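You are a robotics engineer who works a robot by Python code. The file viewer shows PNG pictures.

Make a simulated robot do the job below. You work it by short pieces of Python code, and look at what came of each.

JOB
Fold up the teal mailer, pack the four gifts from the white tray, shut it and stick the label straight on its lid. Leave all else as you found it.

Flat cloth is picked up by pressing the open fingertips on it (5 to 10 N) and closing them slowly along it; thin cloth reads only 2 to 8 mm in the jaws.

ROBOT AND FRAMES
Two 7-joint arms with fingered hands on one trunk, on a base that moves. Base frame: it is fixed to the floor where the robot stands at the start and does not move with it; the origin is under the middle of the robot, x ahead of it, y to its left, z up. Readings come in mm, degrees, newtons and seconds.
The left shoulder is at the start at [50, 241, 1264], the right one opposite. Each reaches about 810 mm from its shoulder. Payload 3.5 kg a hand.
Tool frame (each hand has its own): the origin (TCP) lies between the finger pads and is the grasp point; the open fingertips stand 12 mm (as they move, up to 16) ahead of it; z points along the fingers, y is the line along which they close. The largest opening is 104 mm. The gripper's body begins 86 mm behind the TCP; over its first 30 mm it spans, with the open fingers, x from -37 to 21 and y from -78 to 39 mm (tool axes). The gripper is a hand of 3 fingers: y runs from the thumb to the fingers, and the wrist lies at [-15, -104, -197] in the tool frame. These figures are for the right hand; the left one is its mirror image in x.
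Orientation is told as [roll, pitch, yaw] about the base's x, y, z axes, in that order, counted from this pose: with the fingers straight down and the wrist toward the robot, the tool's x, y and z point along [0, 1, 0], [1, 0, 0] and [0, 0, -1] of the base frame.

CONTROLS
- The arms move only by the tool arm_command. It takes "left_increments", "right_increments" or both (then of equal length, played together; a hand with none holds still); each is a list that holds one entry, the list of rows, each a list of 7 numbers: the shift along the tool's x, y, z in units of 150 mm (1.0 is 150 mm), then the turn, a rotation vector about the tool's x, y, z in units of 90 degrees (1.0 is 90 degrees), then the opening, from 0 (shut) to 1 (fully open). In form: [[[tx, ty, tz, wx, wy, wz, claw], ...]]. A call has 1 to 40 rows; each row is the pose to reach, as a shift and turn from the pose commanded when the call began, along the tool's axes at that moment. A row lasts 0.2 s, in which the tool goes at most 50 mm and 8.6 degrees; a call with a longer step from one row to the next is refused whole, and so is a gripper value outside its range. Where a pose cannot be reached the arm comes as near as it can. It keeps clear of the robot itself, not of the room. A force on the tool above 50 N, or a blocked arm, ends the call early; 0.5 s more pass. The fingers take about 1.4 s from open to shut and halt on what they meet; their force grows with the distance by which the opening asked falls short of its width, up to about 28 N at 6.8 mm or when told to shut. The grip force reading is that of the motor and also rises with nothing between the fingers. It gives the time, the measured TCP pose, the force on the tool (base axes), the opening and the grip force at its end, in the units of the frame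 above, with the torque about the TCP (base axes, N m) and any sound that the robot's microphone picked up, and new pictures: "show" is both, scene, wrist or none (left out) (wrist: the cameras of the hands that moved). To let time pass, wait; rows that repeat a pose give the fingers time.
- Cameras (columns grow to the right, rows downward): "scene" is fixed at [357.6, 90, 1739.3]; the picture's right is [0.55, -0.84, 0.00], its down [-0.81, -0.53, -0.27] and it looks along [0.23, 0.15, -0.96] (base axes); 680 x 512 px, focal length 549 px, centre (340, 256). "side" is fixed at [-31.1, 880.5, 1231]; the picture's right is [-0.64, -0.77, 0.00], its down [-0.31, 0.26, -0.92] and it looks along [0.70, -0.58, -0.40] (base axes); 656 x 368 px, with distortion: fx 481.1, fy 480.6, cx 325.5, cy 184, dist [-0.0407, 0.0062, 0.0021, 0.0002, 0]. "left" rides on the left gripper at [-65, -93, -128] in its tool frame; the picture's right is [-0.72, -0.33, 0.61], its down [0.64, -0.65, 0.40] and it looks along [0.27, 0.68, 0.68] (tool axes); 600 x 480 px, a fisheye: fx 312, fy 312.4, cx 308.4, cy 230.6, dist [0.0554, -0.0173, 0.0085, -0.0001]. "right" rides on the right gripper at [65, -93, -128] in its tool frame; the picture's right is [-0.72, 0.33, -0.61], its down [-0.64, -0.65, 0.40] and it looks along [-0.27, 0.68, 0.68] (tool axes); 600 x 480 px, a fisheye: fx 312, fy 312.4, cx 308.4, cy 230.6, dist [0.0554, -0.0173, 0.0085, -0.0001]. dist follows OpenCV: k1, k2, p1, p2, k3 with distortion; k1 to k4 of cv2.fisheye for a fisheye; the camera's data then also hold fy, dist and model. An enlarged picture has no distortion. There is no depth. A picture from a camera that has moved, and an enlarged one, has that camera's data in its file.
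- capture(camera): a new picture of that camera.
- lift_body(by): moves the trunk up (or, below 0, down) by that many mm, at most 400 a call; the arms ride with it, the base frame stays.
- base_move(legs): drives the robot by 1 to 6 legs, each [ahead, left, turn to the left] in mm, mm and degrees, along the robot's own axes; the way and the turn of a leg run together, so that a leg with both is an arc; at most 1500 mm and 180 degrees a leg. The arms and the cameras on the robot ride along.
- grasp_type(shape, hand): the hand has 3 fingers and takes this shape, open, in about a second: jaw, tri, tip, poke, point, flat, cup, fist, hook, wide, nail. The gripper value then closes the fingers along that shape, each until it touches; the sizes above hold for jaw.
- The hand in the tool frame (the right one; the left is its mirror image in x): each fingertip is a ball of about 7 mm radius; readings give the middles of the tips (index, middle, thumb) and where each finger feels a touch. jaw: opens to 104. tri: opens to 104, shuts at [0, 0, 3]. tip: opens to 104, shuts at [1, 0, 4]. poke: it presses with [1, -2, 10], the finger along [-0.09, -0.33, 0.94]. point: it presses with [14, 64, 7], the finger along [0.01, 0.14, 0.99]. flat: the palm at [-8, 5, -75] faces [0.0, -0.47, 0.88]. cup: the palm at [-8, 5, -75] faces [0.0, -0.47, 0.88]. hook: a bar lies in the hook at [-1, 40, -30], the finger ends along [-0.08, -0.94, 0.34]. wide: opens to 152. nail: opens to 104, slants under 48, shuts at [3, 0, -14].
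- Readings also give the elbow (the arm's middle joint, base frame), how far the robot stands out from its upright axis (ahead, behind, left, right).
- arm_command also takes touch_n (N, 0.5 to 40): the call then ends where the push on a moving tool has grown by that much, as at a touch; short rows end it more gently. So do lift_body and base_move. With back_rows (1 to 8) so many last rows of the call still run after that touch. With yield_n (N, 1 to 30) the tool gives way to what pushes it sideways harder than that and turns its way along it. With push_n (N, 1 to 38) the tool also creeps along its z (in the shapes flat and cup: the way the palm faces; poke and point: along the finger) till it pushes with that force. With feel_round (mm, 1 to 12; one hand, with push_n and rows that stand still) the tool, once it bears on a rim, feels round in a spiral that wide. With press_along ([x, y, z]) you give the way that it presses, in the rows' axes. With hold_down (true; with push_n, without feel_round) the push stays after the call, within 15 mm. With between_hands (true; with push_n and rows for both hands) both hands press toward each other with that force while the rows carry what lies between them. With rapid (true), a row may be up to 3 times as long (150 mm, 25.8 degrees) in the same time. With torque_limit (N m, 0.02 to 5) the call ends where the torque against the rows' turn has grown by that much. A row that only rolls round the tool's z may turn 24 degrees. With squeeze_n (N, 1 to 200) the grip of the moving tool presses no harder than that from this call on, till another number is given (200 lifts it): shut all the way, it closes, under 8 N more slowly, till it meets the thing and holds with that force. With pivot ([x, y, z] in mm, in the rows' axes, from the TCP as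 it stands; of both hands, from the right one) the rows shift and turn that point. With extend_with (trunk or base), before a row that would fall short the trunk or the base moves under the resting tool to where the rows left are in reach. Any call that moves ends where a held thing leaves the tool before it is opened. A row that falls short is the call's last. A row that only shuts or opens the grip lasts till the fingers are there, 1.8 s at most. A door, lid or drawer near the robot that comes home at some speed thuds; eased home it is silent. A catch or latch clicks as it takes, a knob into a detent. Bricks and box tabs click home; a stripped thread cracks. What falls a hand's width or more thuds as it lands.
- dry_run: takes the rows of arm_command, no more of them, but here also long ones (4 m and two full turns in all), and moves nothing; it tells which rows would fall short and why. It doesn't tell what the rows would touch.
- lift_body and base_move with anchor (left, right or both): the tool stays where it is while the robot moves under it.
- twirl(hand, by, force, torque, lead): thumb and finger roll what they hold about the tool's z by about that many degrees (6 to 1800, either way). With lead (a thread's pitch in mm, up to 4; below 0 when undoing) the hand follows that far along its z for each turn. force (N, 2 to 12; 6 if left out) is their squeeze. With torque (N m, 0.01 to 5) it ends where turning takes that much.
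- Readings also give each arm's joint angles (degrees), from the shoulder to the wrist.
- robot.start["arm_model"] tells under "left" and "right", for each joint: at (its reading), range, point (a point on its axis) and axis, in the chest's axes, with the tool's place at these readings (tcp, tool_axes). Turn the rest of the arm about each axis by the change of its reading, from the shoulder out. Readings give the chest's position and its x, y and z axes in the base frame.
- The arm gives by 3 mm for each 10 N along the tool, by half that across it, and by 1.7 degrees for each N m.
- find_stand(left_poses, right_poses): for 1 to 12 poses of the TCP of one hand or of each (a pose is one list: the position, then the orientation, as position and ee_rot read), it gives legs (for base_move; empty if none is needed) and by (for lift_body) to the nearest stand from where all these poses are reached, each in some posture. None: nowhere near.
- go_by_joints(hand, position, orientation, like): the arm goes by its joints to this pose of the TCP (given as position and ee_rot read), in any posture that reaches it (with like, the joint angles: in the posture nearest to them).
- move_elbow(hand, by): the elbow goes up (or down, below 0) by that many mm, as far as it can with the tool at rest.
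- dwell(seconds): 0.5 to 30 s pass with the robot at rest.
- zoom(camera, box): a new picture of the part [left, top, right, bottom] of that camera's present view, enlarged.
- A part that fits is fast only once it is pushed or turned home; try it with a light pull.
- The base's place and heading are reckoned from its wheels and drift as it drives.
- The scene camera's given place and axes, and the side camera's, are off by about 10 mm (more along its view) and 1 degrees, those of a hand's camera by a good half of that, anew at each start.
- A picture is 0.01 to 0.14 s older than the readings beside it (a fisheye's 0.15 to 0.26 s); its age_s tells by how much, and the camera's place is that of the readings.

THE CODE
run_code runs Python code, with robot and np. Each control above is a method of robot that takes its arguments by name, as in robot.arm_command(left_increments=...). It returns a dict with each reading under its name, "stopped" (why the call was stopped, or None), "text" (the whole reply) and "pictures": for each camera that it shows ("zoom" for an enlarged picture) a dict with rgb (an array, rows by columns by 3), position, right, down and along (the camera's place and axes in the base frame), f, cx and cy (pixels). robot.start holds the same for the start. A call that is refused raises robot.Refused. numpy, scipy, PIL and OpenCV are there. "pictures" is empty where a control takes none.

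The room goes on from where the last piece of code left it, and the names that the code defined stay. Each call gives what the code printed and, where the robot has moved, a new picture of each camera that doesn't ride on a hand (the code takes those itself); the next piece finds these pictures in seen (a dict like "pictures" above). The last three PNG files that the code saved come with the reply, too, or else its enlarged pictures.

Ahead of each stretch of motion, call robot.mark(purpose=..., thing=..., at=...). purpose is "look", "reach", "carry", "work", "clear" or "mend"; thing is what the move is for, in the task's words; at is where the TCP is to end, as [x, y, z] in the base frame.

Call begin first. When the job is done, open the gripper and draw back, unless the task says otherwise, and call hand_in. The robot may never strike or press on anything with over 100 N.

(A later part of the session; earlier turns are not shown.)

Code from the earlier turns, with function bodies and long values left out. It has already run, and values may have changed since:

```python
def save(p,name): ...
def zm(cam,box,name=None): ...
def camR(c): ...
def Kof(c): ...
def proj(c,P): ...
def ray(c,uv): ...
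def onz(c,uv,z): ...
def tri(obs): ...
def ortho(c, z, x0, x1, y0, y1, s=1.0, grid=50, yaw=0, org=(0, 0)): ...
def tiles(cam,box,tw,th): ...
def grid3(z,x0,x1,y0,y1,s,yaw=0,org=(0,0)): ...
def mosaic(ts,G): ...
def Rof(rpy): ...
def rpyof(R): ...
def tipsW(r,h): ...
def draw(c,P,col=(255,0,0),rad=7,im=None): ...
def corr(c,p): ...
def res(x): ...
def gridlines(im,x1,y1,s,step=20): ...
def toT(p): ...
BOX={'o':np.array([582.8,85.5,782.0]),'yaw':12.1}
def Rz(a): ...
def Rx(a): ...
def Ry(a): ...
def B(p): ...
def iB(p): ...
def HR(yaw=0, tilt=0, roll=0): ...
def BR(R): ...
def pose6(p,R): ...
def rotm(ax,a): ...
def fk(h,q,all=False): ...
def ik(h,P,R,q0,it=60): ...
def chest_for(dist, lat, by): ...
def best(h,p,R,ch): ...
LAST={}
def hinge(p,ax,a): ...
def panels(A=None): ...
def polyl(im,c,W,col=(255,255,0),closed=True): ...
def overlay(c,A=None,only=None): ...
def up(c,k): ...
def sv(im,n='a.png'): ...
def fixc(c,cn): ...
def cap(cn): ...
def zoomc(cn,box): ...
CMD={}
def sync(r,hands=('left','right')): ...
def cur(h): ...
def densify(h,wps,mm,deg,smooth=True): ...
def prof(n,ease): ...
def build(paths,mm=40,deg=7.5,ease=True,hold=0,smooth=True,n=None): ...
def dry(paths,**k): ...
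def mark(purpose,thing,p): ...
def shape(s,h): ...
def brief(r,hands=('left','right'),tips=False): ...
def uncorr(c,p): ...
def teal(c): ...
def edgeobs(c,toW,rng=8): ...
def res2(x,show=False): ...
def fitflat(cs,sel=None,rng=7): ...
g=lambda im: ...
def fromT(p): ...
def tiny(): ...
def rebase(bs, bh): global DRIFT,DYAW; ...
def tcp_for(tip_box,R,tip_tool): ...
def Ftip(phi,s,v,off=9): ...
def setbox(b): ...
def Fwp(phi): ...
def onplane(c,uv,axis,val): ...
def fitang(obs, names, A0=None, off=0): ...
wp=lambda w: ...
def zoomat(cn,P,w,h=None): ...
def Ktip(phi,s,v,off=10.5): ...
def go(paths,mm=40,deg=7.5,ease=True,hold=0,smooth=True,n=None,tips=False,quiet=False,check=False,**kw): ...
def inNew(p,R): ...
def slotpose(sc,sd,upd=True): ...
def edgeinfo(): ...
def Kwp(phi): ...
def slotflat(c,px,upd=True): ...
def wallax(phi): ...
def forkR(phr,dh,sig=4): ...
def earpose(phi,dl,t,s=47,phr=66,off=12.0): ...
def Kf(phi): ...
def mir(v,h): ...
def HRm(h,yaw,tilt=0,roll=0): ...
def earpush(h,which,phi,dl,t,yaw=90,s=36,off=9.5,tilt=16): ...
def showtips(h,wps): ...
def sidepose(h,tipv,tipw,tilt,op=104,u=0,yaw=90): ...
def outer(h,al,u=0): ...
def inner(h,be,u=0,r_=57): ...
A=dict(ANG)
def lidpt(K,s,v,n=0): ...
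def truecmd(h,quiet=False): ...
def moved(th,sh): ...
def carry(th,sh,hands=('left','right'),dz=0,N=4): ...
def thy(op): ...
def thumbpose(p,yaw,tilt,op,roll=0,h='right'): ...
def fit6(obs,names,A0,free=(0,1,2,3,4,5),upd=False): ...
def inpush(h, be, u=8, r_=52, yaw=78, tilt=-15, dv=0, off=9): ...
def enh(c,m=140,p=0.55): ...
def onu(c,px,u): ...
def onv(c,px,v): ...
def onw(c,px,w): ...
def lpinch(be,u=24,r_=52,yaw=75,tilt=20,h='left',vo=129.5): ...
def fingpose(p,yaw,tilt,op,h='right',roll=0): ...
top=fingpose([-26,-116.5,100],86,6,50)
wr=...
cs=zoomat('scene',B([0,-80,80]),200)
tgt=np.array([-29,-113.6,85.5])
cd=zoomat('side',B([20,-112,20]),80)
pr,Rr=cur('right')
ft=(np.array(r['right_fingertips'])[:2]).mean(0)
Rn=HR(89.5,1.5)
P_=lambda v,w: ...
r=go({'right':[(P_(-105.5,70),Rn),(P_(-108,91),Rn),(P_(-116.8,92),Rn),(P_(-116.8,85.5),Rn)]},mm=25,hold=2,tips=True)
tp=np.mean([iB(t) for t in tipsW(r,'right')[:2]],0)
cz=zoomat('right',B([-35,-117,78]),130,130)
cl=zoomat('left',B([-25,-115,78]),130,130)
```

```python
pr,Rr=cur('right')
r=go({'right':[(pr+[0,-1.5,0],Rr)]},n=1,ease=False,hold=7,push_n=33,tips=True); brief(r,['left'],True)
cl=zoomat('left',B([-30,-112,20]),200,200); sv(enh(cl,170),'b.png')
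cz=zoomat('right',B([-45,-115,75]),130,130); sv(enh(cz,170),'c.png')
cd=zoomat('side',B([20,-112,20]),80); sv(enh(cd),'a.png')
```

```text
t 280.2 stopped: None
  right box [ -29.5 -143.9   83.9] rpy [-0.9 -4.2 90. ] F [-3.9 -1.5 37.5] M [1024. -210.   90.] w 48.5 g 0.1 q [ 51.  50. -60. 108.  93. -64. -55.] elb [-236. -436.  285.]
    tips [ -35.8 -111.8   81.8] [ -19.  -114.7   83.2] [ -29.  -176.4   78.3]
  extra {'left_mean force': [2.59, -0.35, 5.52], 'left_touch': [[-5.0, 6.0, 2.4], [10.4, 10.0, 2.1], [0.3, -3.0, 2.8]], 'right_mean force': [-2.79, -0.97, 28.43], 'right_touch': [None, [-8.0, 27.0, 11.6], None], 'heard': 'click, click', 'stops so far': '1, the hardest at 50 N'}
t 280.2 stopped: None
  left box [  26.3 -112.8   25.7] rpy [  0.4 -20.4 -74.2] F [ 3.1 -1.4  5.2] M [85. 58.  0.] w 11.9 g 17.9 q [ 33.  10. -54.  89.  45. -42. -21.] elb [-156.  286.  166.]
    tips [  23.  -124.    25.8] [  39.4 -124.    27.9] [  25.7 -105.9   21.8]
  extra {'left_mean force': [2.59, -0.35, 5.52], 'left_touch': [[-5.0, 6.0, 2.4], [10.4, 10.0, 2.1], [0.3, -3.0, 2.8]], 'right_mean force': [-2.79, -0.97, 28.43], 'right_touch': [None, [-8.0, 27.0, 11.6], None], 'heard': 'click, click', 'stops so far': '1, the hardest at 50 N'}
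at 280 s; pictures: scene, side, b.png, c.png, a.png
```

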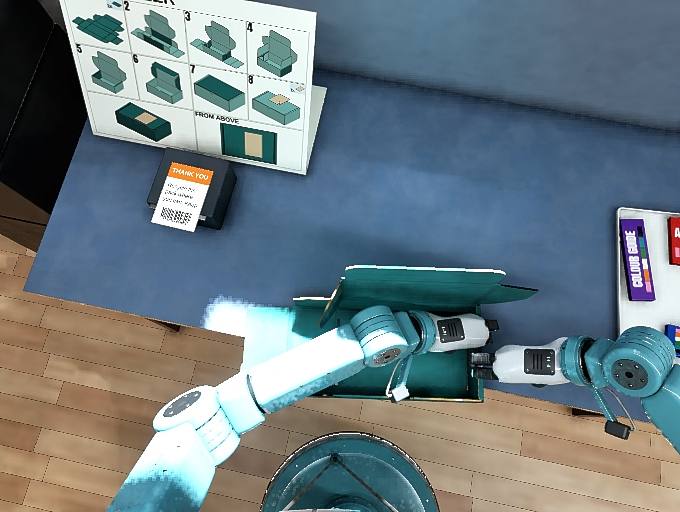

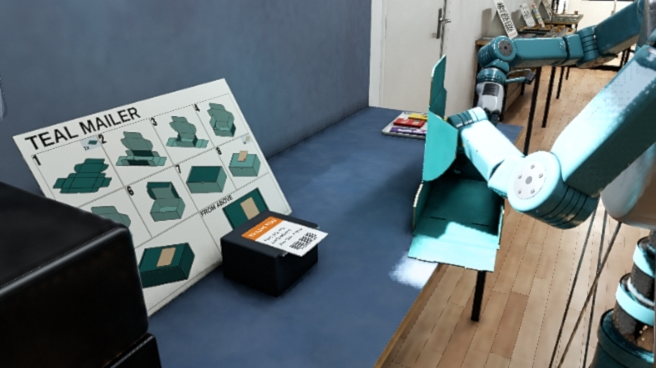

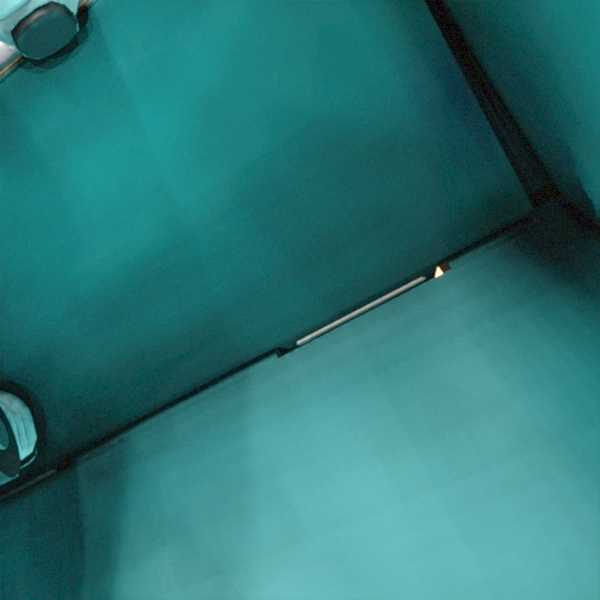

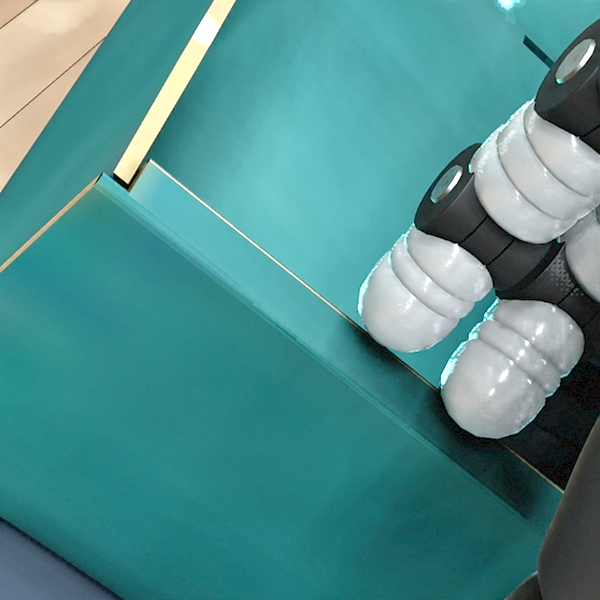

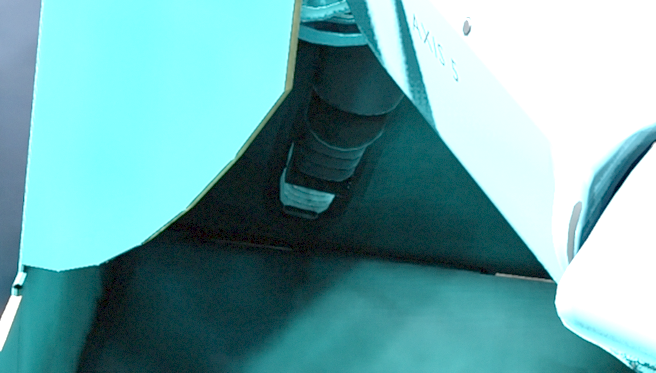

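```python
CMD['right']=truecmd('right'); pr,Rr=cur('right')
mark('clear','right side wall of the mailer',[-35,-190,150])
r=go({'right':[(np.array([-30,-146,100.]),Rr),(np.array([-38,-190,150.]),HR(80,0),20)],'left':[(cur('left')[0]+[0,0,3.2],None)]},check=True)
pl,Rl=cur('left'); c0=np.array([0,125,0.])
wl=[(Rz(a)@(pl-c0)+c0,Rz(a)@Rl) for a in (3,6)]
mark('carry','mailer, turned so its left flap overhangs',wl[-1][0])
r=go({'left':wl},n=5,hold=1,check=True,tips=True)
BOX['o']=B(c0-Rz(6)@c0); BOX['yaw']+=6; edgeinfo()
A.update(AR=85,IR=95,K=87,L=3,DL=70)
cs=zoomat('scene',B([10,20,60]),330); sv(overlay(dict(cs,rgb=g(cs['rgb'])),A),'a.png')
cd=zoomat('side',B([20,100,90]),220); sv(overlay(dict(cd,rgb=g(cd['rgb'])),A),'b.png')
cr=cap('right'); sv(overlay(dict(cr,rgb=g(cr['rgb'])),A),'c.png')
```

```text
right 8 res 0.2 true cmd [ -30.  -149.1   66.2] [-0.  -1.4 89.5]
t 281.7 stopped: None
  right box [ -38.1 -188.9  148.8] rpy [-0.3 -0.3 80.1] F [-0.5  0.3 -0.1] M [18. -9.  0.] w 26.5 g 6.7 q [ 54.  60. -55. 118.  94. -67. -40.] elb [-260. -467.  324.]
  left box [  25.6 -112.    24.8] rpy [  0.2 -20.  -74.2] F [-0.9  0.4  2.6] M [ 89.  -0. -10.] w 11.8 g 14.3 q [ 33.  10. -54.  90.  45. -43. -21.] elb [-153.  284.  165.]
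  extra {'left_touch': [[-5.2, 6.2, 1.9], [10.6, 10.4, 1.7], [0.2, -3.4, 2.5]], 'stops so far': '1, the hardest at 50 N'}
t 283.5 stopped: None
  left box [  50.9 -108.5   27.1] rpy [  0.3 -19.8 -68.6] F [-0.5 -0.5  2.4] M [ 94. -13. -20.] w 10.5 g 17.7 q [ 33.   9. -51.  88.  40. -42. -17.] elb [-156.  277.  165.]
    tips [  48.7 -120.    27.1] [  67.2 -118.3   28.3] [  49.3 -101.9   22.5]
  extra {'left_touch': [[-5.1, 6.2, 2.3], [12.0, 9.8, 2.3], [-1.1, -3.7, 2.8]], 'stops so far': '1, the hardest at 50 N'}
{'o': array([510.8,  58.3, 783. ]), 'yaw': np.float64(32.57208100426588)} rel table 11.4 edge u at v=273,0,-273 [6.8, -48.2, -103.1]
at 284 s; pictures: scene, side, a.png, b.png, c.png
```

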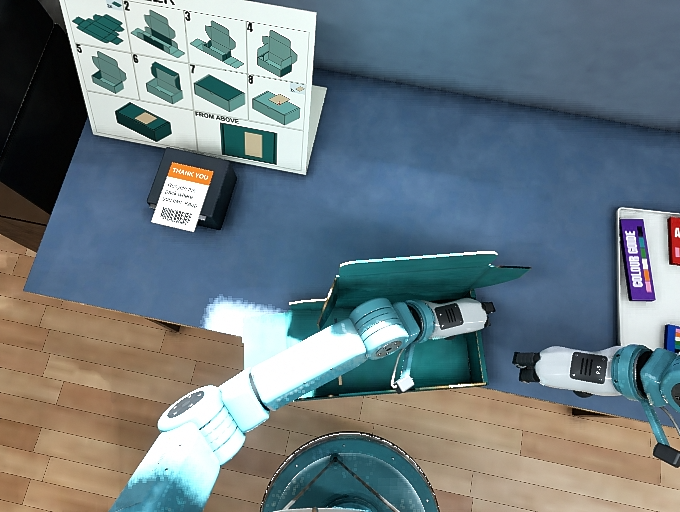

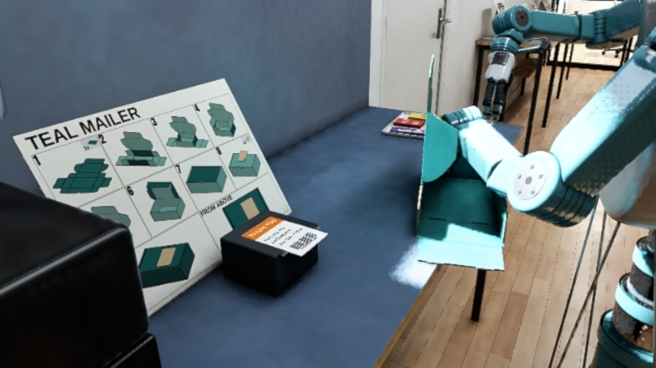

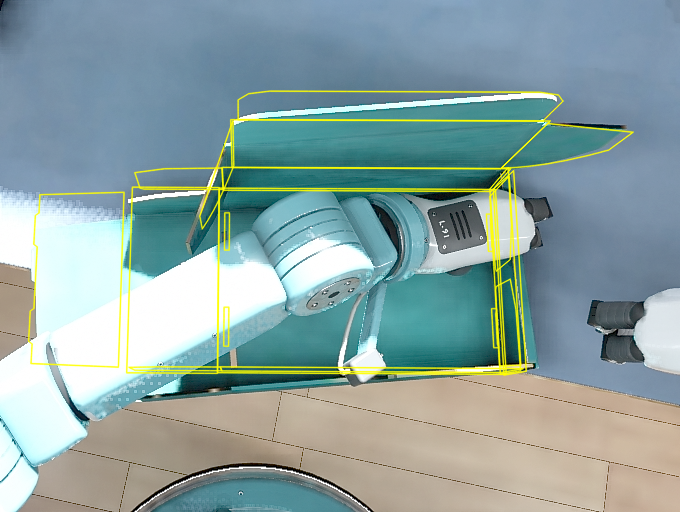

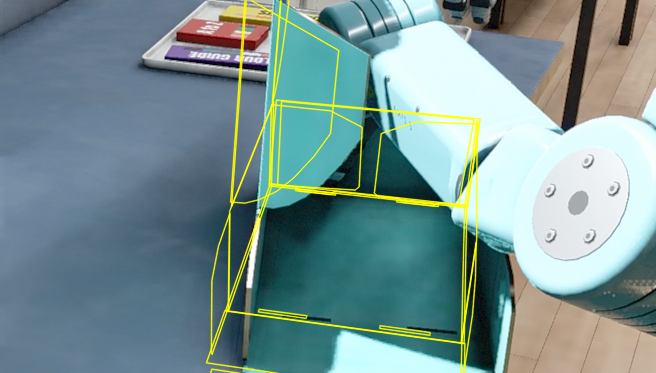

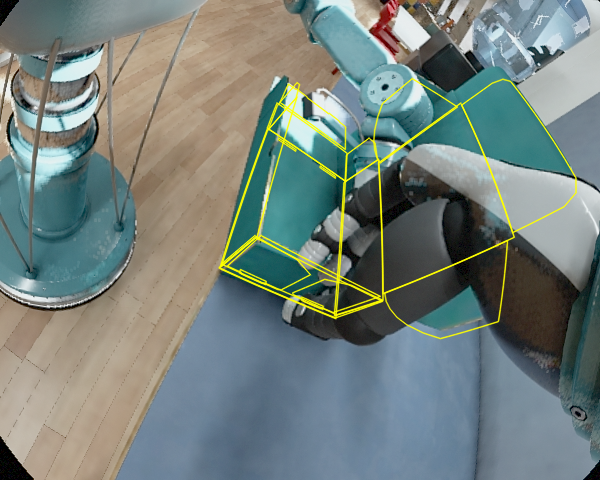

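```python
z1=zoomat('scene',B([0,-110,60]),150,140); sv(g(z1['rgb']),'a.png')
z2=zoomat('side',B([-15,112,0]),130); sv(g(z2['rgb']),'b.png')
z3=zoomat('scene',B([0,130,50]),180,160); sv(g(z3['rgb']),'c.png')
```

```text
at 284 s; pictures: a.png, b.png, c.png
```

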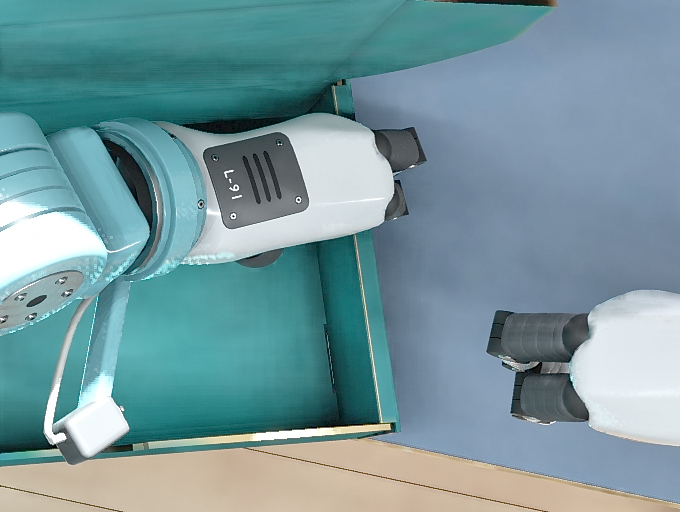

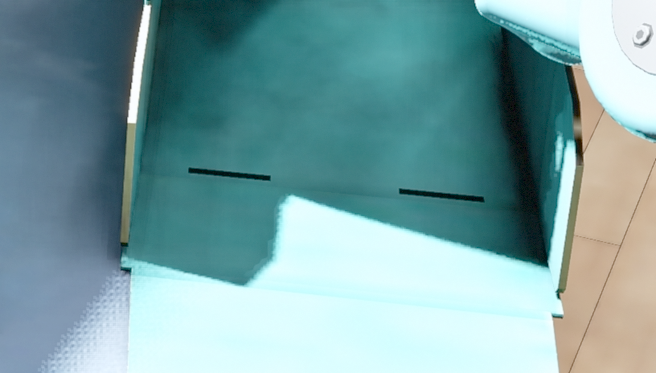

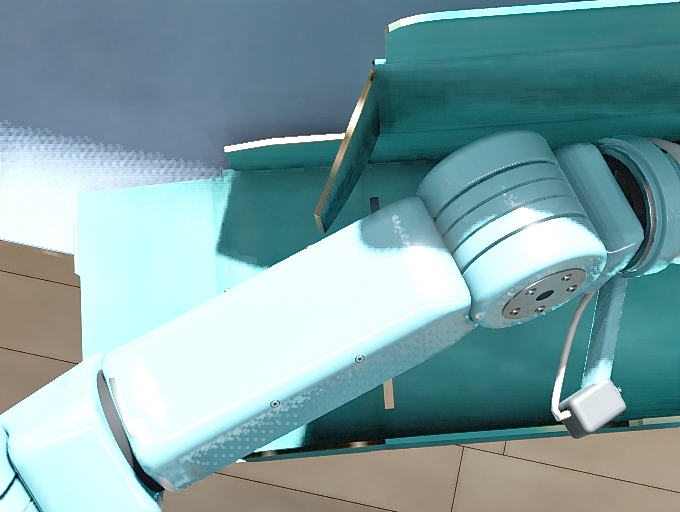

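```python
obs=[(z2,(229,174),'base',(40,112,0)),(z2,(441,195),'base',(-40,112,0)),(z3,(374,198),'base',(56,112,0)),(z3,(390,408),'base',(-56,112,0)),(z3,(78,193),'IL',(71,273.5,0)),
 (z1,(397,431),'SR',(-78,-194)),(z1,(349,82),'SR',(78,-194)),(z1,(392,429),'F',(-151.5,-115.5)),(z3,(226,149),'KL',(134,187)),(z2,(130,124),'KL',(134,187)),
 (z3,(317,217),'DL',(271.5,173)),(z3,(374,69),'DL',(294.5,107.5)),(z3,(376,62),'L',(301,107.5))]
y,F_=fit6(obs,['F','K','L','DL'],A,free=(0,1,5),upd=True); A.update(F_); edgeinfo()
brief(LAST['r'],tips=True)
```

```text
d [-7.9 -1.6  0.   0.   0.   4.5] {'F': 91.3, 'K': 88.8, 'L': 1.6, 'DL': 63.4} res max 1.4 rms 0.52
{'o': array([505. ,  52.7, 783. ]), 'yaw': np.float64(37.056234922393294)} rel table 15.9 edge u at v=273,0,-273 [36.2, -41.3, -118.9]
t 283.5 stopped: None
  left box [  25.4 -113.3   27.1] rpy [  0.3 -19.8 -79.1] F [-0.6 -0.4  2.4] M [ 90. -30. -20.] w 10.5 g 17.7 q [ 33.   9. -51.  88.  40. -42. -17.] elb [-108.  304.  165.]
    tips [  21.1 -124.2   27.1] [  39.6 -125.9   28.3] [  25.  -106.5   22.5]
  right box [ -77.  -176.2  148.7] rpy [-0.2 -0.3 69.6] F [0.3 0.2 0.2] M [ 0.  0. 20.] w 20.4 g 0.0 q [ 54.  60. -55. 118.  94. -67. -40.] elb [-345. -409.  324.]
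    tips [ -76.7 -157.8  145.5] [ -59.8 -164.2  144.8] [ -82.7 -192.6  146.2]
  extra {'left_touch': [[-5.1, 6.2, 2.3], [12.0, 9.8, 2.3], [-1.1, -3.7, 2.8]], 'stops so far': '1, the hardest at 50 N'}
at 284 s; pictures: none, as the robot has not moved
```

```python
def flappose(th,hu=80,r_=52,w=160,yaw=90,tilt=20,op=70,off=8.5):
    t=np.radians(th); tip=np.array([hu-r_*np.sin(t)-off*np.cos(t),107.5+r_*np.cos(t)-off*np.sin(t),w]); R=HRm('left',yaw,tilt)
    return (tip-R@np.array([11,op/2+6.8,4]),R,op)
pl,Rl=cur('left'); f0=flappose(63,off=18)
mark('clear','right side wall of the mailer',[10,-60,125])
r=go({'left':[(pl+[0,0,1],Rl,40)]},n=2,ease=False,quiet=True)
r=go({'left':[(pl+[-2,0,40],Rl,54),(np.array([16,-108,105.]),Rl,60),(np.array([0,-20,135.]),HRm('left',82,20),66)]},check=True)
Rh=HR(72,0); hold_=np.array([8,-12,12.5])
mark('reach','base of the mailer, to hold it',hold_)
r=go({'left':[(np.array([-14,90,146.]),HRm('left',87,20),70),(f0[0]+[-24,-2,0],f0[1],70),f0],'right':[(np.array([-45,-125,135.]),Rh,8),(np.array([0,-30,105.]),Rh,0),(hold_+[0,0,2],Rh,0)]},check=True,tips=True)
r=go({'right':[(None,None,None)]},n=4,ease=False,push_n=20,hold_down=True,tips=True)
cs=zoomat('scene',B([20,40,80]),300); sv(overlay(dict(cs,rgb=g(cs['rgb'])),A,only=['base','K','F','L','DL','SR']),'a.png')
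cl=cap('left'); sv(g(cl['rgb']),'b.png')
cd=zoomat('side',B([20,100,120]),220); sv(g(cd['rgb']),'c.png')
```

```text
t 287.6 stopped: None
  left box [ -0.4 -23.8 136.3] rpy [  0.2 -20.3 -81.9] F [ 0.6  0.1 -0.3] M [ 6.  8. 10.] w 65.2 g 0.1 q [ 33.  25. -44. 120.  46. -59.  -6.] elb [-88. 389. 182.]
  extra {'stops so far': '1, the hardest at 50 N'}
t 289.7 stopped: None
  left box [ 12.4 156.6 150.1] rpy [  0.1 -19.8 -89.9] F [-0.5 -0.4  0.5] M [-12. -16.  10.] w 69.3 g 0.1 q [ 19.  61. -26. 126.  91. -48. -38.] elb [-126.  556.  277.]
    tips [  6.3 116.9 160.1] [ 23.6 115.8 160.4] [ 12.8 196.3 132.9]
  right box [ 8.9 -8.6 15.5] rpy [ 0.1  0.2 72. ] F [0.5 1.3 0.7] M [-28.  -4. -20.] w 0.1 g 17.6 q [ 53.  23. -70.  90.  71. -58. -35.] elb [-226. -283.  235.]
    tips [ 3.  -4.7 10.9] [ 19.4 -10.7  13. ] [  8.8 -11.   13.7]
  extra {'stops so far': '1, the hardest at 50 N'}
t 290.6 stopped: None
  right box [ 9.1 -6.9 10.8] rpy [-0.1 -0.3 71.9] F [-4.5 -4.3 20.6] M [-36. 152.  30.] w 0.1 g 18.1 q [ 52.  23. -70.  89.  71. -57. -36.] elb [-227. -282.  232.]
    tips [ 2.7 -3.   7.7] [19.7 -9.1  8.3] [  9.  -10.7   9.1]
  extra {'left_mean force': [0.17, 0.0, 0.22], 'right_mean force': [-1.06, -2.51, 10.59], 'right_still pressing with': 20, 'stops so far': '1, the hardest at 50 N'}
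at 291 s; pictures: scene, side, a.png, b.png, c.png
```

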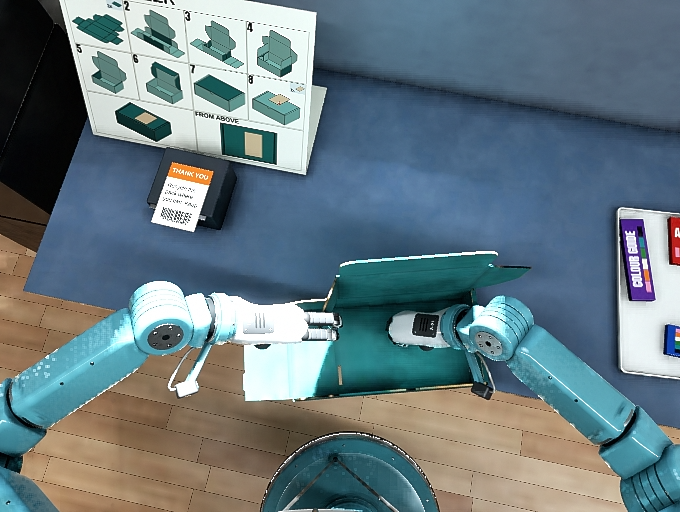

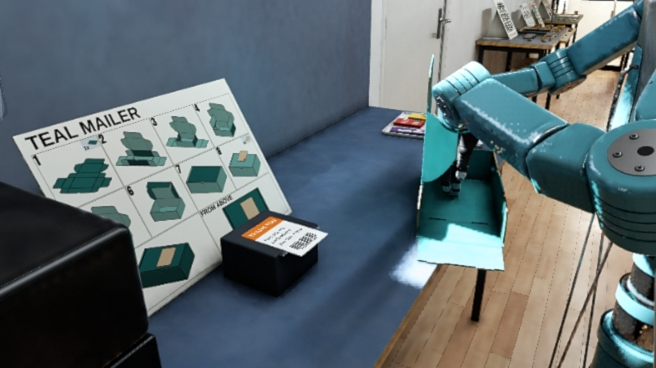

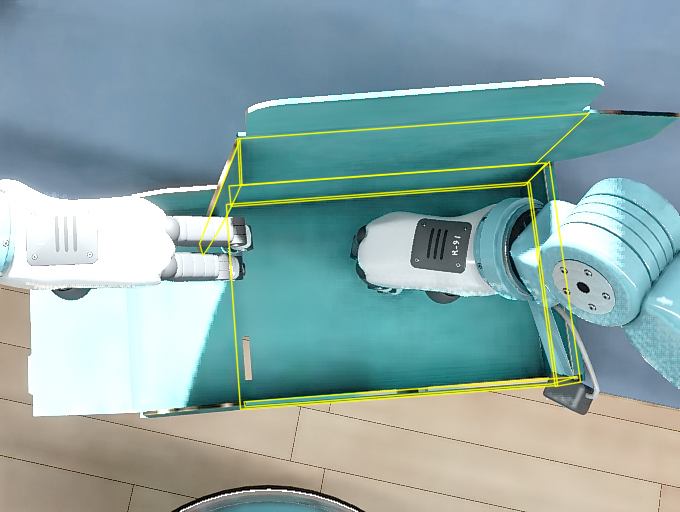

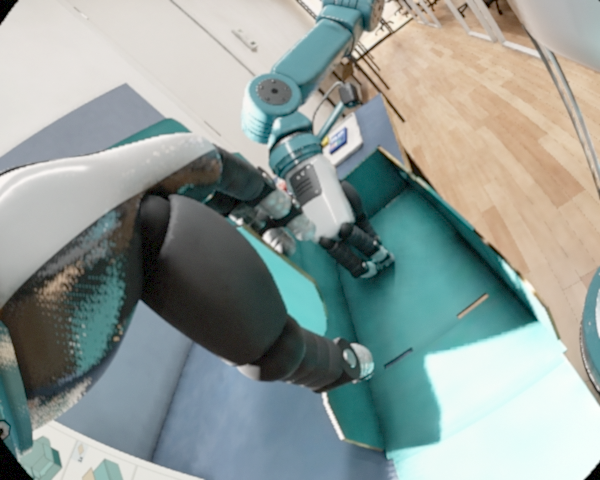

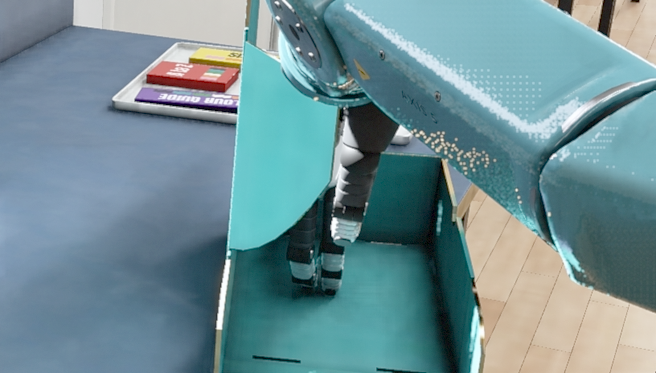

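```python
wl=[flappose(t,hu=h_) for t,h_ in ((55,80),(30,81),(5,83),(-20,86),(-42,89))]
mark('mend','left dust flap of the mailer, bent back flat',wl[-1][0])
r=go({'left':wl},mm=18,check=True,hold=2,tips=True)
cs=zoomat('scene',B([70,110,140]),200); sv(overlay(dict(cs,rgb=g(cs['rgb'])),dict(A,DL=-35,L=-5),only=['base','K','L','DL']),'a.png')
cl=cap('left'); sv(overlay(dict(cl,rgb=g(cl['rgb'])),dict(A,DL=-35,L=-5),only=['base','K','L','DL']),'b.png')
cd=zoomat('side',B([60,100,120]),220); sv(overlay(dict(cd,rgb=g(cd['rgb'])),dict(A,DL=-35,L=-5),only=['base','K','L','DL']),'c.png')
```

```text
t 293.3 stopped: None
  left box [106.9 192.  149.7] rpy [  0.1 -19.9 -90.2] F [-0.8  0.4  1.3] M [ -2. -36. -30.] w 69.8 g 0.1 q [ 30.  55. -25. 104. 104. -61. -55.] elb [-95. 531. 268.]
    tips [100.6 152.3 159.8] [117.9 151.1 160. ] [107.5 231.7 132.5]
  extra {'left_mean force': [-1.01, 0.1, -0.61], 'left_touch': [None, [16.5, 57.4, -7.3], None], 'right_mean force': [-1.66, -5.87, 19.97], 'right_still pressing with': 20, 'stops so far': '1, the hardest at 50 N'}
at 293 s; pictures: scene, side, a.png, b.png, c.png
```

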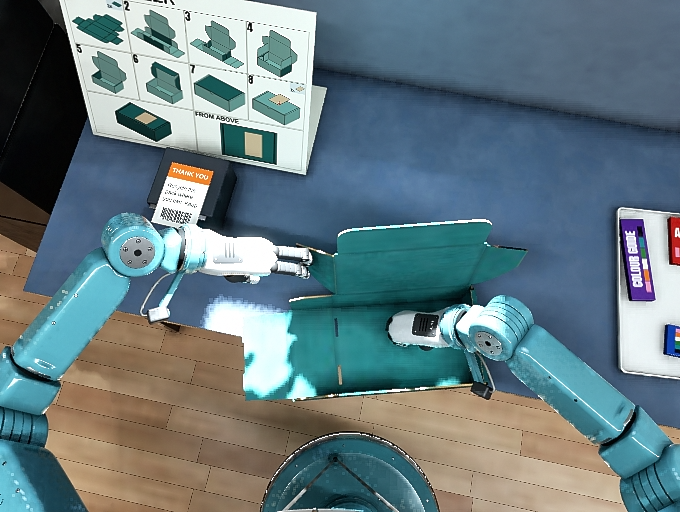

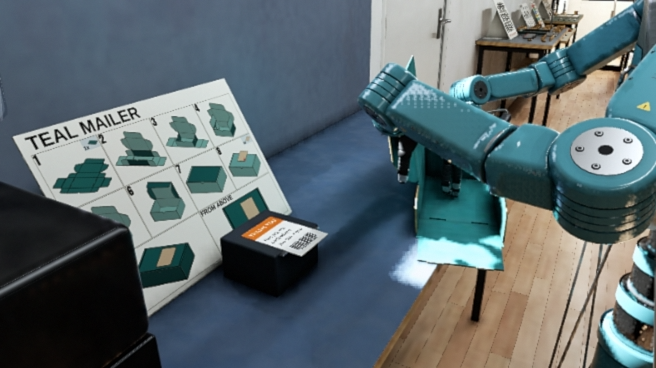

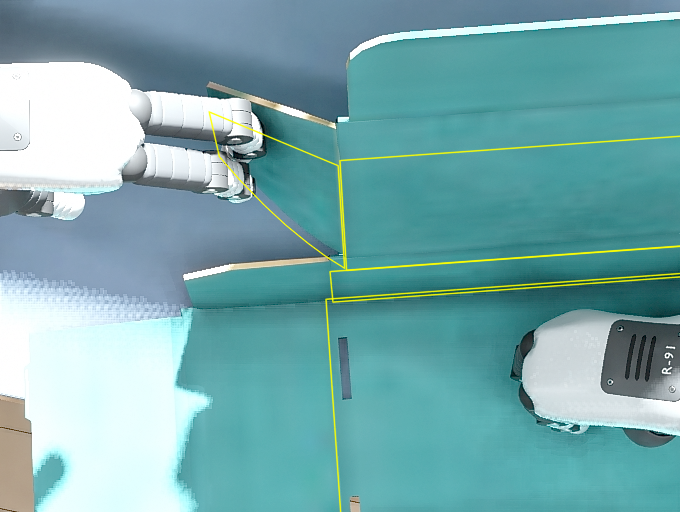

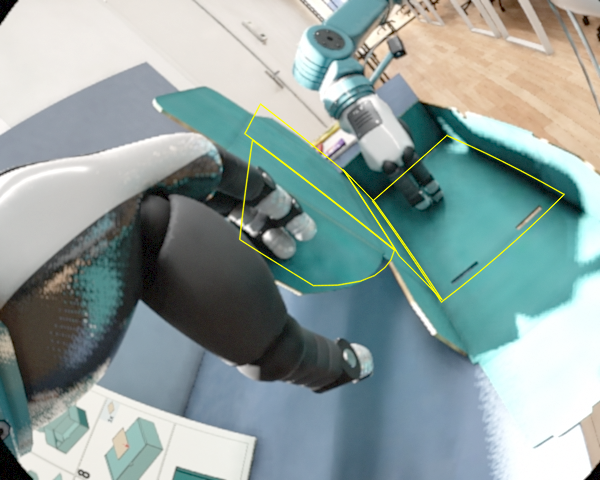

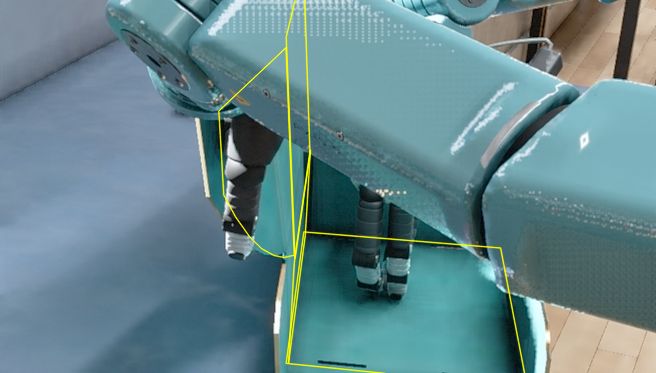

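```python
w1=flappose(-52,hu=98)
mark('mend','left dust flap of the mailer, bent back flat',w1[0])
r=go({'left':[w1]},n=3,hold=1,check=True,tips=True)
e0=earpush('left','K',85,0,52,88); print(e0[0],rpyof(e0[1]))
mark('reach','left back ear of the mailer',e0[0])
r=go({'left':[(w1[0]+[-12,35,0],w1[1],80),(np.array([112,290,125.]),HRm('left',88,17),104)]},check=True,tips=True)
cs=zoomat('scene',B([70,110,140]),200); sv(overlay(dict(cs,rgb=g(cs['rgb'])),dict(A,K=85,DL=0,L=-2),only=['base','K','L','DL','KL']),'a.png')
cl=cap('left'); sv(overlay(dict(cl,rgb=g(cl['rgb'])),dict(A,K=85,DL=0,L=-2),only=['base','K','L','DL','KL','FL','SL']),'b.png')
```

```text
t 294.3 stopped: None
  left box [122.5 185.9 149.2] rpy [  0.  -19.9 -90.3] F [-0.8  0.7 -0.2] M [-24. -32. -60.] w 69.9 g 0.1 q [ 33.  53. -26. 100. 103. -63. -56.] elb [-85. 516. 266.]
    tips [116.2 146.3 159.3] [133.4 145.  159.5] [123.2 225.6 132. ]
  extra {'left_touch': [None, [16.4, 58.3, -5.9], None], 'right_still pressing with': 20, 'stops so far': '1, the hardest at 50 N'}
[ 99.3 253.4 -13.7] [ -0. -16. -88.]
t 295.7 stopped: None
  left box [111.5 290.8 125. ] rpy [  0.3 -17.2 -88.2] F [0.  1.5 0. ] M [ -2.  14. -10.] w 96.9 g 0.0 q [ 17.  65. -16.  98. 115. -63. -70.] elb [-128.  572.  301.]
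    tips [107.6 235.8 138.7] [124.  233.1 138.4] [110.1 347.3 105.3]
  extra {'right_still pressing with': 20, 'stops so far': '1, the hardest at 50 N'}
at 296 s; pictures: scene, side, a.png, b.png
```

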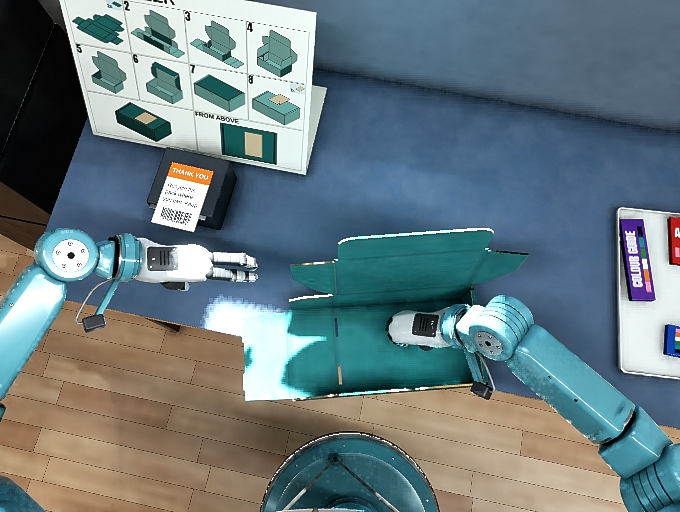

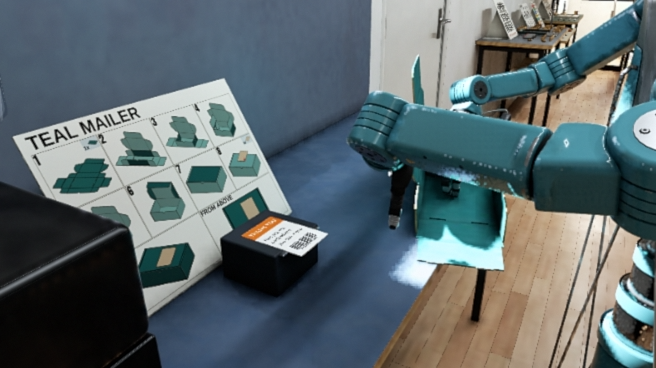

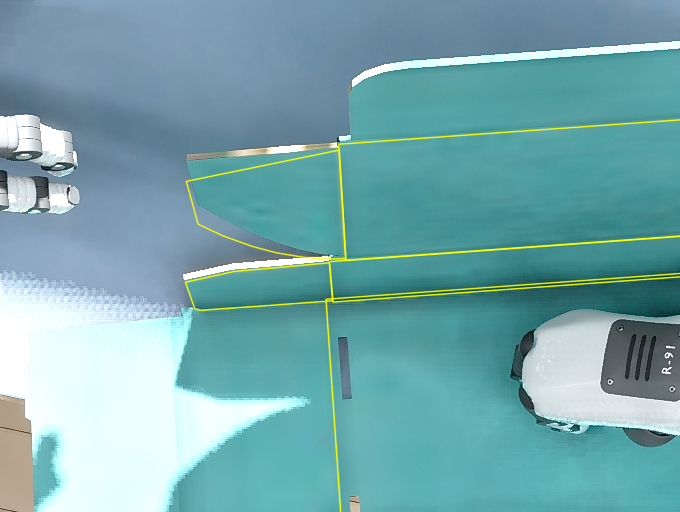

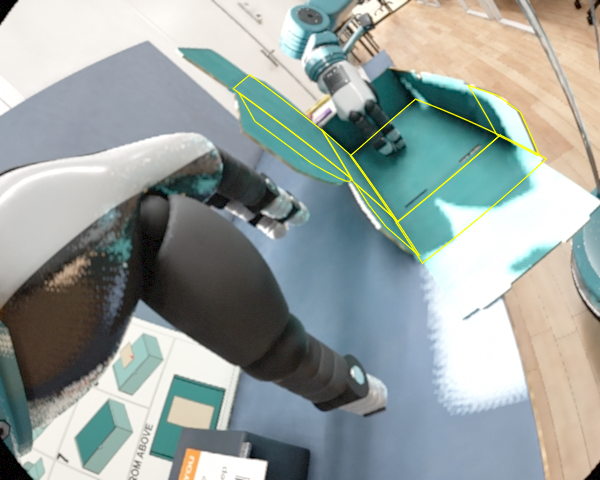

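```python
bk=[earpush('left','K',ph,d,t,yw) for ph,d,t,yw in ((86,0,52,88),(90,25,52,88),(90,55,51,88),(89,85,50,89),(85,115,49,90),(84,138,48,90),(84,153,49,90))]
showtips('left',bk)
fr=[earpush('left','F',ph,d,t,yw) for ph,d,t,yw in ((90,3,55,84),(91,30,54,86),(91,60,53,90),(90,90,52,96),(86,120,52,104),(85,140,52,108),(84,157,52,110))]
print(); showtips('left',fr)
b0=earpush('left','K',85,0,52,88,off=19); f0=earpush('left','F',90,0,55,84,off=19)
pre=[(b0[0]+[2,38,45],b0[1]),b0]
mid=[(bk[3][0]+[-8,22,2],bk[3][1]),(np.array([-25,325,-8.]),HRm('left',88,16)),(f0[0]+[0,50,2],f0[1]),f0]
print(); showtips('left',pre+mid)
dry({'left':pre+bk+mid[:2]}); dry({'left':mid[1:]+fr})
```

```text
[ 89. 168.  36.] [113. 157.  34.] [ 59. 211.  47.]
[ 64. 167.  36.] [ 87. 156.  34.] [ 34. 210.  47.]
[ 41. 153.  36.] [ 64. 142.  34.] [ 11. 196.  47.]
[  6. 140.  38.] [ 29. 129.  36.] [-23. 184.  49.]
[ 10. 115.  38.] [ 32. 103.  36.] [-19. 159.  49.]
[20. 97. 38.] [42. 86. 36.] [ -9. 141.  49.]
[28. 87. 38.] [51. 76. 36.] [ -1. 131.  49.]

[-108.  180.   38.] [-84. 171.  36.] [-141.  220.   49.]
[-82. 177.  38.] [-58. 167.  36.] [-113.  219.   49.]
[-58. 161.  38.] [-36. 150.  36.] [-87. 205.  49.]
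[-47. 138.  38.] [-26. 125.  36.] [-71. 185.  49.]
[-50. 114.  38.] [-30.  98.  36.] [-67. 164.  49.]
[-40.  82.  36.] [-22.  64.  34.] [-54. 133.  47.]
[-52.  71.  36.] [-35.  53.  34.] [-64. 123.  47.]

[102. 206.  81.] [125. 195.  79.] [ 71. 249.  92.]
[100. 168.  36.] [123. 157.  34.] [ 69. 211.  47.]
[ -2. 162.  40.] [ 21. 151.  38.] [-31. 206.  51.]
[-34. 239.  42.] [-11. 229.  40.] [-65. 282.  53.]
[-120.  229.   40.] [-96. 220.  38.] [-153.  270.   51.]
[-120.  179.   38.] [-96. 170.  36.] [-153.  220.   49.]
14 rows: every row is in reach
left fingertips at the last pose, as now bent (base frame): [[320.0, 249.0, 788.0], [334.0, 259.0, 787.0], [253.0, 341.0, 757.0]]
16 rows: every row is in reach
left fingertips at the last pose, as now bent (base frame): [[418.0, 107.0, 782.0], [434.0, 111.0, 782.0], [390.0, 218.0, 752.0]]
at 296 s; pictures: scene, side
```

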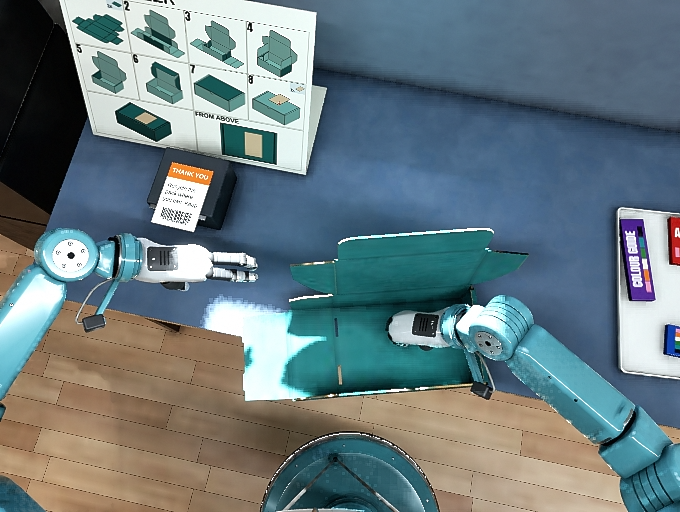

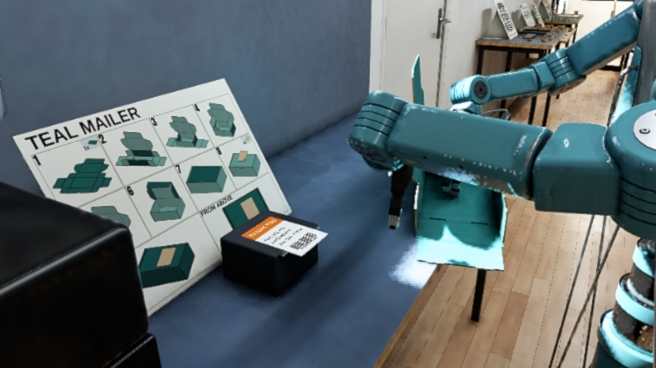

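```python
mark('reach','left back ear of the mailer',b0[0])
r=go({'left':[(np.array([112,297,42.]),HRm('left',88,16))]},quiet=True); r=shape('flat','left')
r=go({'left':[(b0[0]+[1,10,8],b0[1]),b0]},check=True,tips=True)
mark('work','left back ear of the mailer',bk[-1][0])
r=go({'left':bk},mm=18,check=True,hold=1,tips=True); brief(r,['right'])
A.update(K=85,L=-2,DL=-12,KL=150)
cs=zoomat('scene',B([20,90,40]),220); sv(overlay(dict(cs,rgb=g(cs['rgb'])),A,only=['base','K','KL','FL','slotL-40']),'a.png')
cl=cap('left'); sv(overlay(dict(cl,rgb=g(cl['rgb'])),A,only=['base','K','KL','FL']),'b.png')
```

```text
t 297.9 stopped: None
  left box [110.1 296.7  41.3] rpy [ -0.1 -16.1 -88.2] F [ 0.2  0.1 -0.1] M [  8.  -6. -20.] w 0.0 g 0.1 q [ 15.  57. -19.  87. 110. -62. -80.] elb [-136.  550.  263.]
  extra {'right_still pressing with': 20, 'stops so far': '1, the hardest at 50 N'}
[[-11.1, 93.2, -20.0], [11.7, 102.1, -14.8], [-48.2, 50.7, -43.8]]
t 299.2 stopped: None
  left box [108.2 251.1 -12.9] rpy [  0.  -16.  -88.2] F [-0.5  1.   0.6] M [ 8. -6.  0.] w 0.0 g 0.1 q [ 19.  48. -25.  82. 104. -59. -82.] elb [-124.  510.  224.]
    tips [ 99.8 166.7  32. ] [122.3 154.2  35.6] [ 70.1 207.8  48.3]
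  extra {'right_still pressing with': 20, 'stops so far': '1, the hardest at 50 N'}
t 302.1 stopped: None
  left box [ 39.7 171.8 -11.2] rpy [  0.2 -16.1 -90.1] F [-1.4  0.5  0.2] M [  10.  -20. -100.] w 0.0 g 0.0 q [ 14.  46. -32.  99.  91. -48. -66.] elb [-146.  511.  212.]
    tips [28.3 85.3 39.5] [48.9 74.  38.5] [ -0.  129.8  49.9]
  extra {'left_touch': [None, [13.7, 114.5, -19.5], None], 'right_still pressing with': 20, 'stops so far': '1, the hardest at 50 N'}
t 302.1 stopped: None
  right box [10.2 -5.6 10.9] rpy [-0.1 -0.3 71.9] F [-4.4 -2.  19.5] M [-80. 110. -20.] w 0.1 g 17.7 q [ 53.  23. -70.  89.  71. -57. -36.] elb [-227. -282.  232.]
  extra {'left_touch': [None, [13.7, 114.5, -19.5], None], 'right_still pressing with': 20, 'stops so far': '1, the hardest at 50 N'}
at 302 s; pictures: scene, side, a.png, b.png
```

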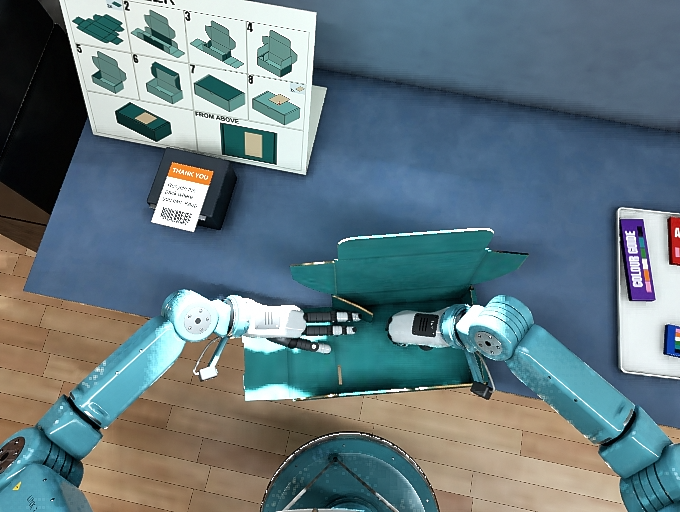

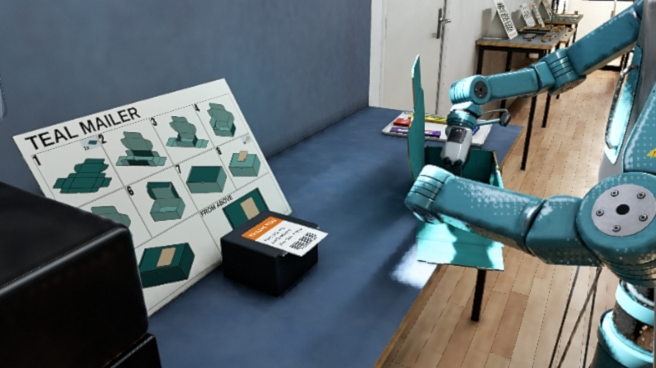

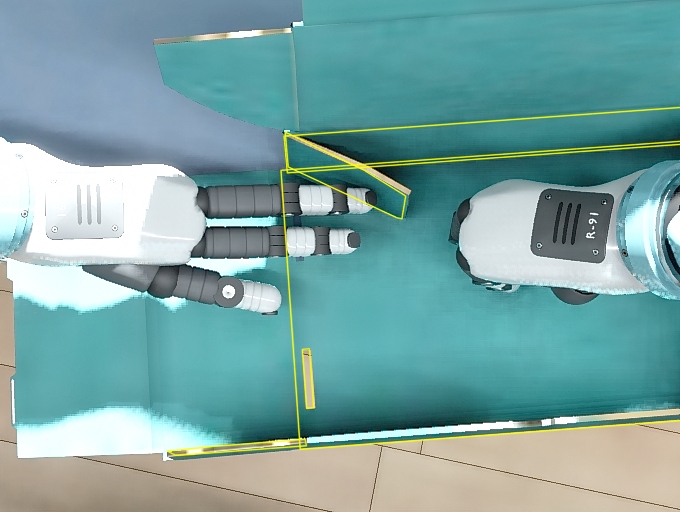

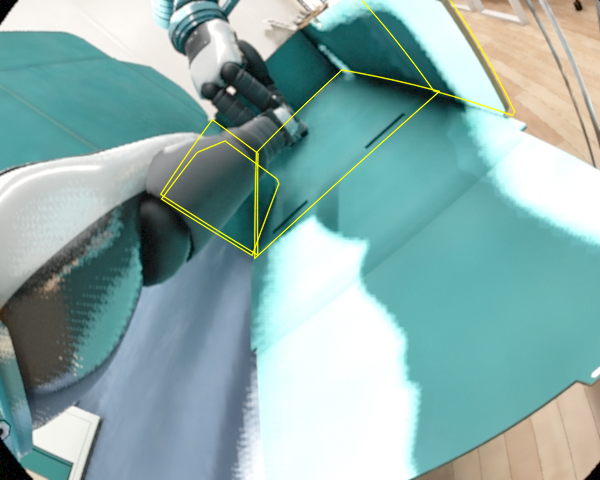

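```python
mid=[(np.array([16,215,-9.]),HRm('left',89,16)),(np.array([-15,290,-9.]),HRm('left',88,16)),(np.array([-70,312,-9.]),HRm('left',86,16)),(f0[0]+[-2,30,1],f0[1]),f0]
showtips('left',mid)
mark('reach','left front ear of the mailer',f0[0])
r=go({'left':mid},check=True,tips=True)
mark('work','left front ear of the mailer',fr[-1][0])
r=go({'left':fr},mm=18,check=True,hold=1,tips=True); brief(r,['right'])
A.update(KL=84,FL=155,F=85)
cs=zoomat('scene',B([0,90,40]),220); sv(overlay(dict(cs,rgb=g(cs['rgb'])),A,only=['base','F','KL','FL']),'a.png')
cl=cap('left'); sv(overlay(dict(cl,rgb=g(cl['rgb'])),A,only=['base','F','KL','FL']),'b.png')
```

```text
[  5. 129.  41.] [ 28. 119.  39.] [-24. 173.  52.]
[-24. 204.  41.] [ -1. 194.  39.] [-55. 247.  52.]
[-76. 226.  41.] [-53. 216.  39.] [-108.  268.   52.]
[-122.  209.   39.] [-98. 200.  37.] [-155.  250.   50.]
[-120.  179.   38.] [-96. 170.  36.] [-153.  220.   49.]
t 304.4 stopped: None
  left box [-117.   265.4  -10.9] rpy [  0.2 -15.9 -84.2] F [ 0.1  0.3 -0.1] M [ 8. 44.  0.] w 95.8 g 0.1 q [-37.  67. -14. 124. 103. -18. -81.] elb [-235.  609.  319.]
    tips [-120.5  178.7   39.7] [-96.4 170.6  36.8] [-152.1  219.4   50.1]
  extra {'right_still pressing with': 20, 'stops so far': '1, the hardest at 50 N'}
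t 307.2 stopped: None
  left box [-11.6 145.5 -11.8] rpy [   0.1  -16.1 -110. ] F [0.1 0.8 0.1] M [-48.  86.  20.] w 95.8 g 0.1 q [ 19.  43. -37.  99.  93. -61. -76.] elb [-132.  487.  202.]
    tips [-51.7  68.6  38.6] [-33.9  51.3  36.6] [-63.2 119.5  49.4]
  extra {'left_touch': [[-15.9, 104.3, -23.4], None, None], 'right_still pressing with': 20, 'stops so far': '1, the hardest at 50 N'}
t 307.2 stopped: None
  right box [10.4 -5.5 10.9] rpy [-0.1 -0.3 71.9] F [-4.1 -3.1 19.3] M [-60. 120. -30.] w 0.1 g 18.1 q [ 53.  23. -70.  90.  71. -57. -36.] elb [-226. -284.  228.]
  extra {'left_touch': [[-15.9, 104.3, -23.4], None, None], 'right_still pressing with': 20, 'stops so far': '1, the hardest at 50 N'}
at 307 s; pictures: scene, side, a.png, b.png
```

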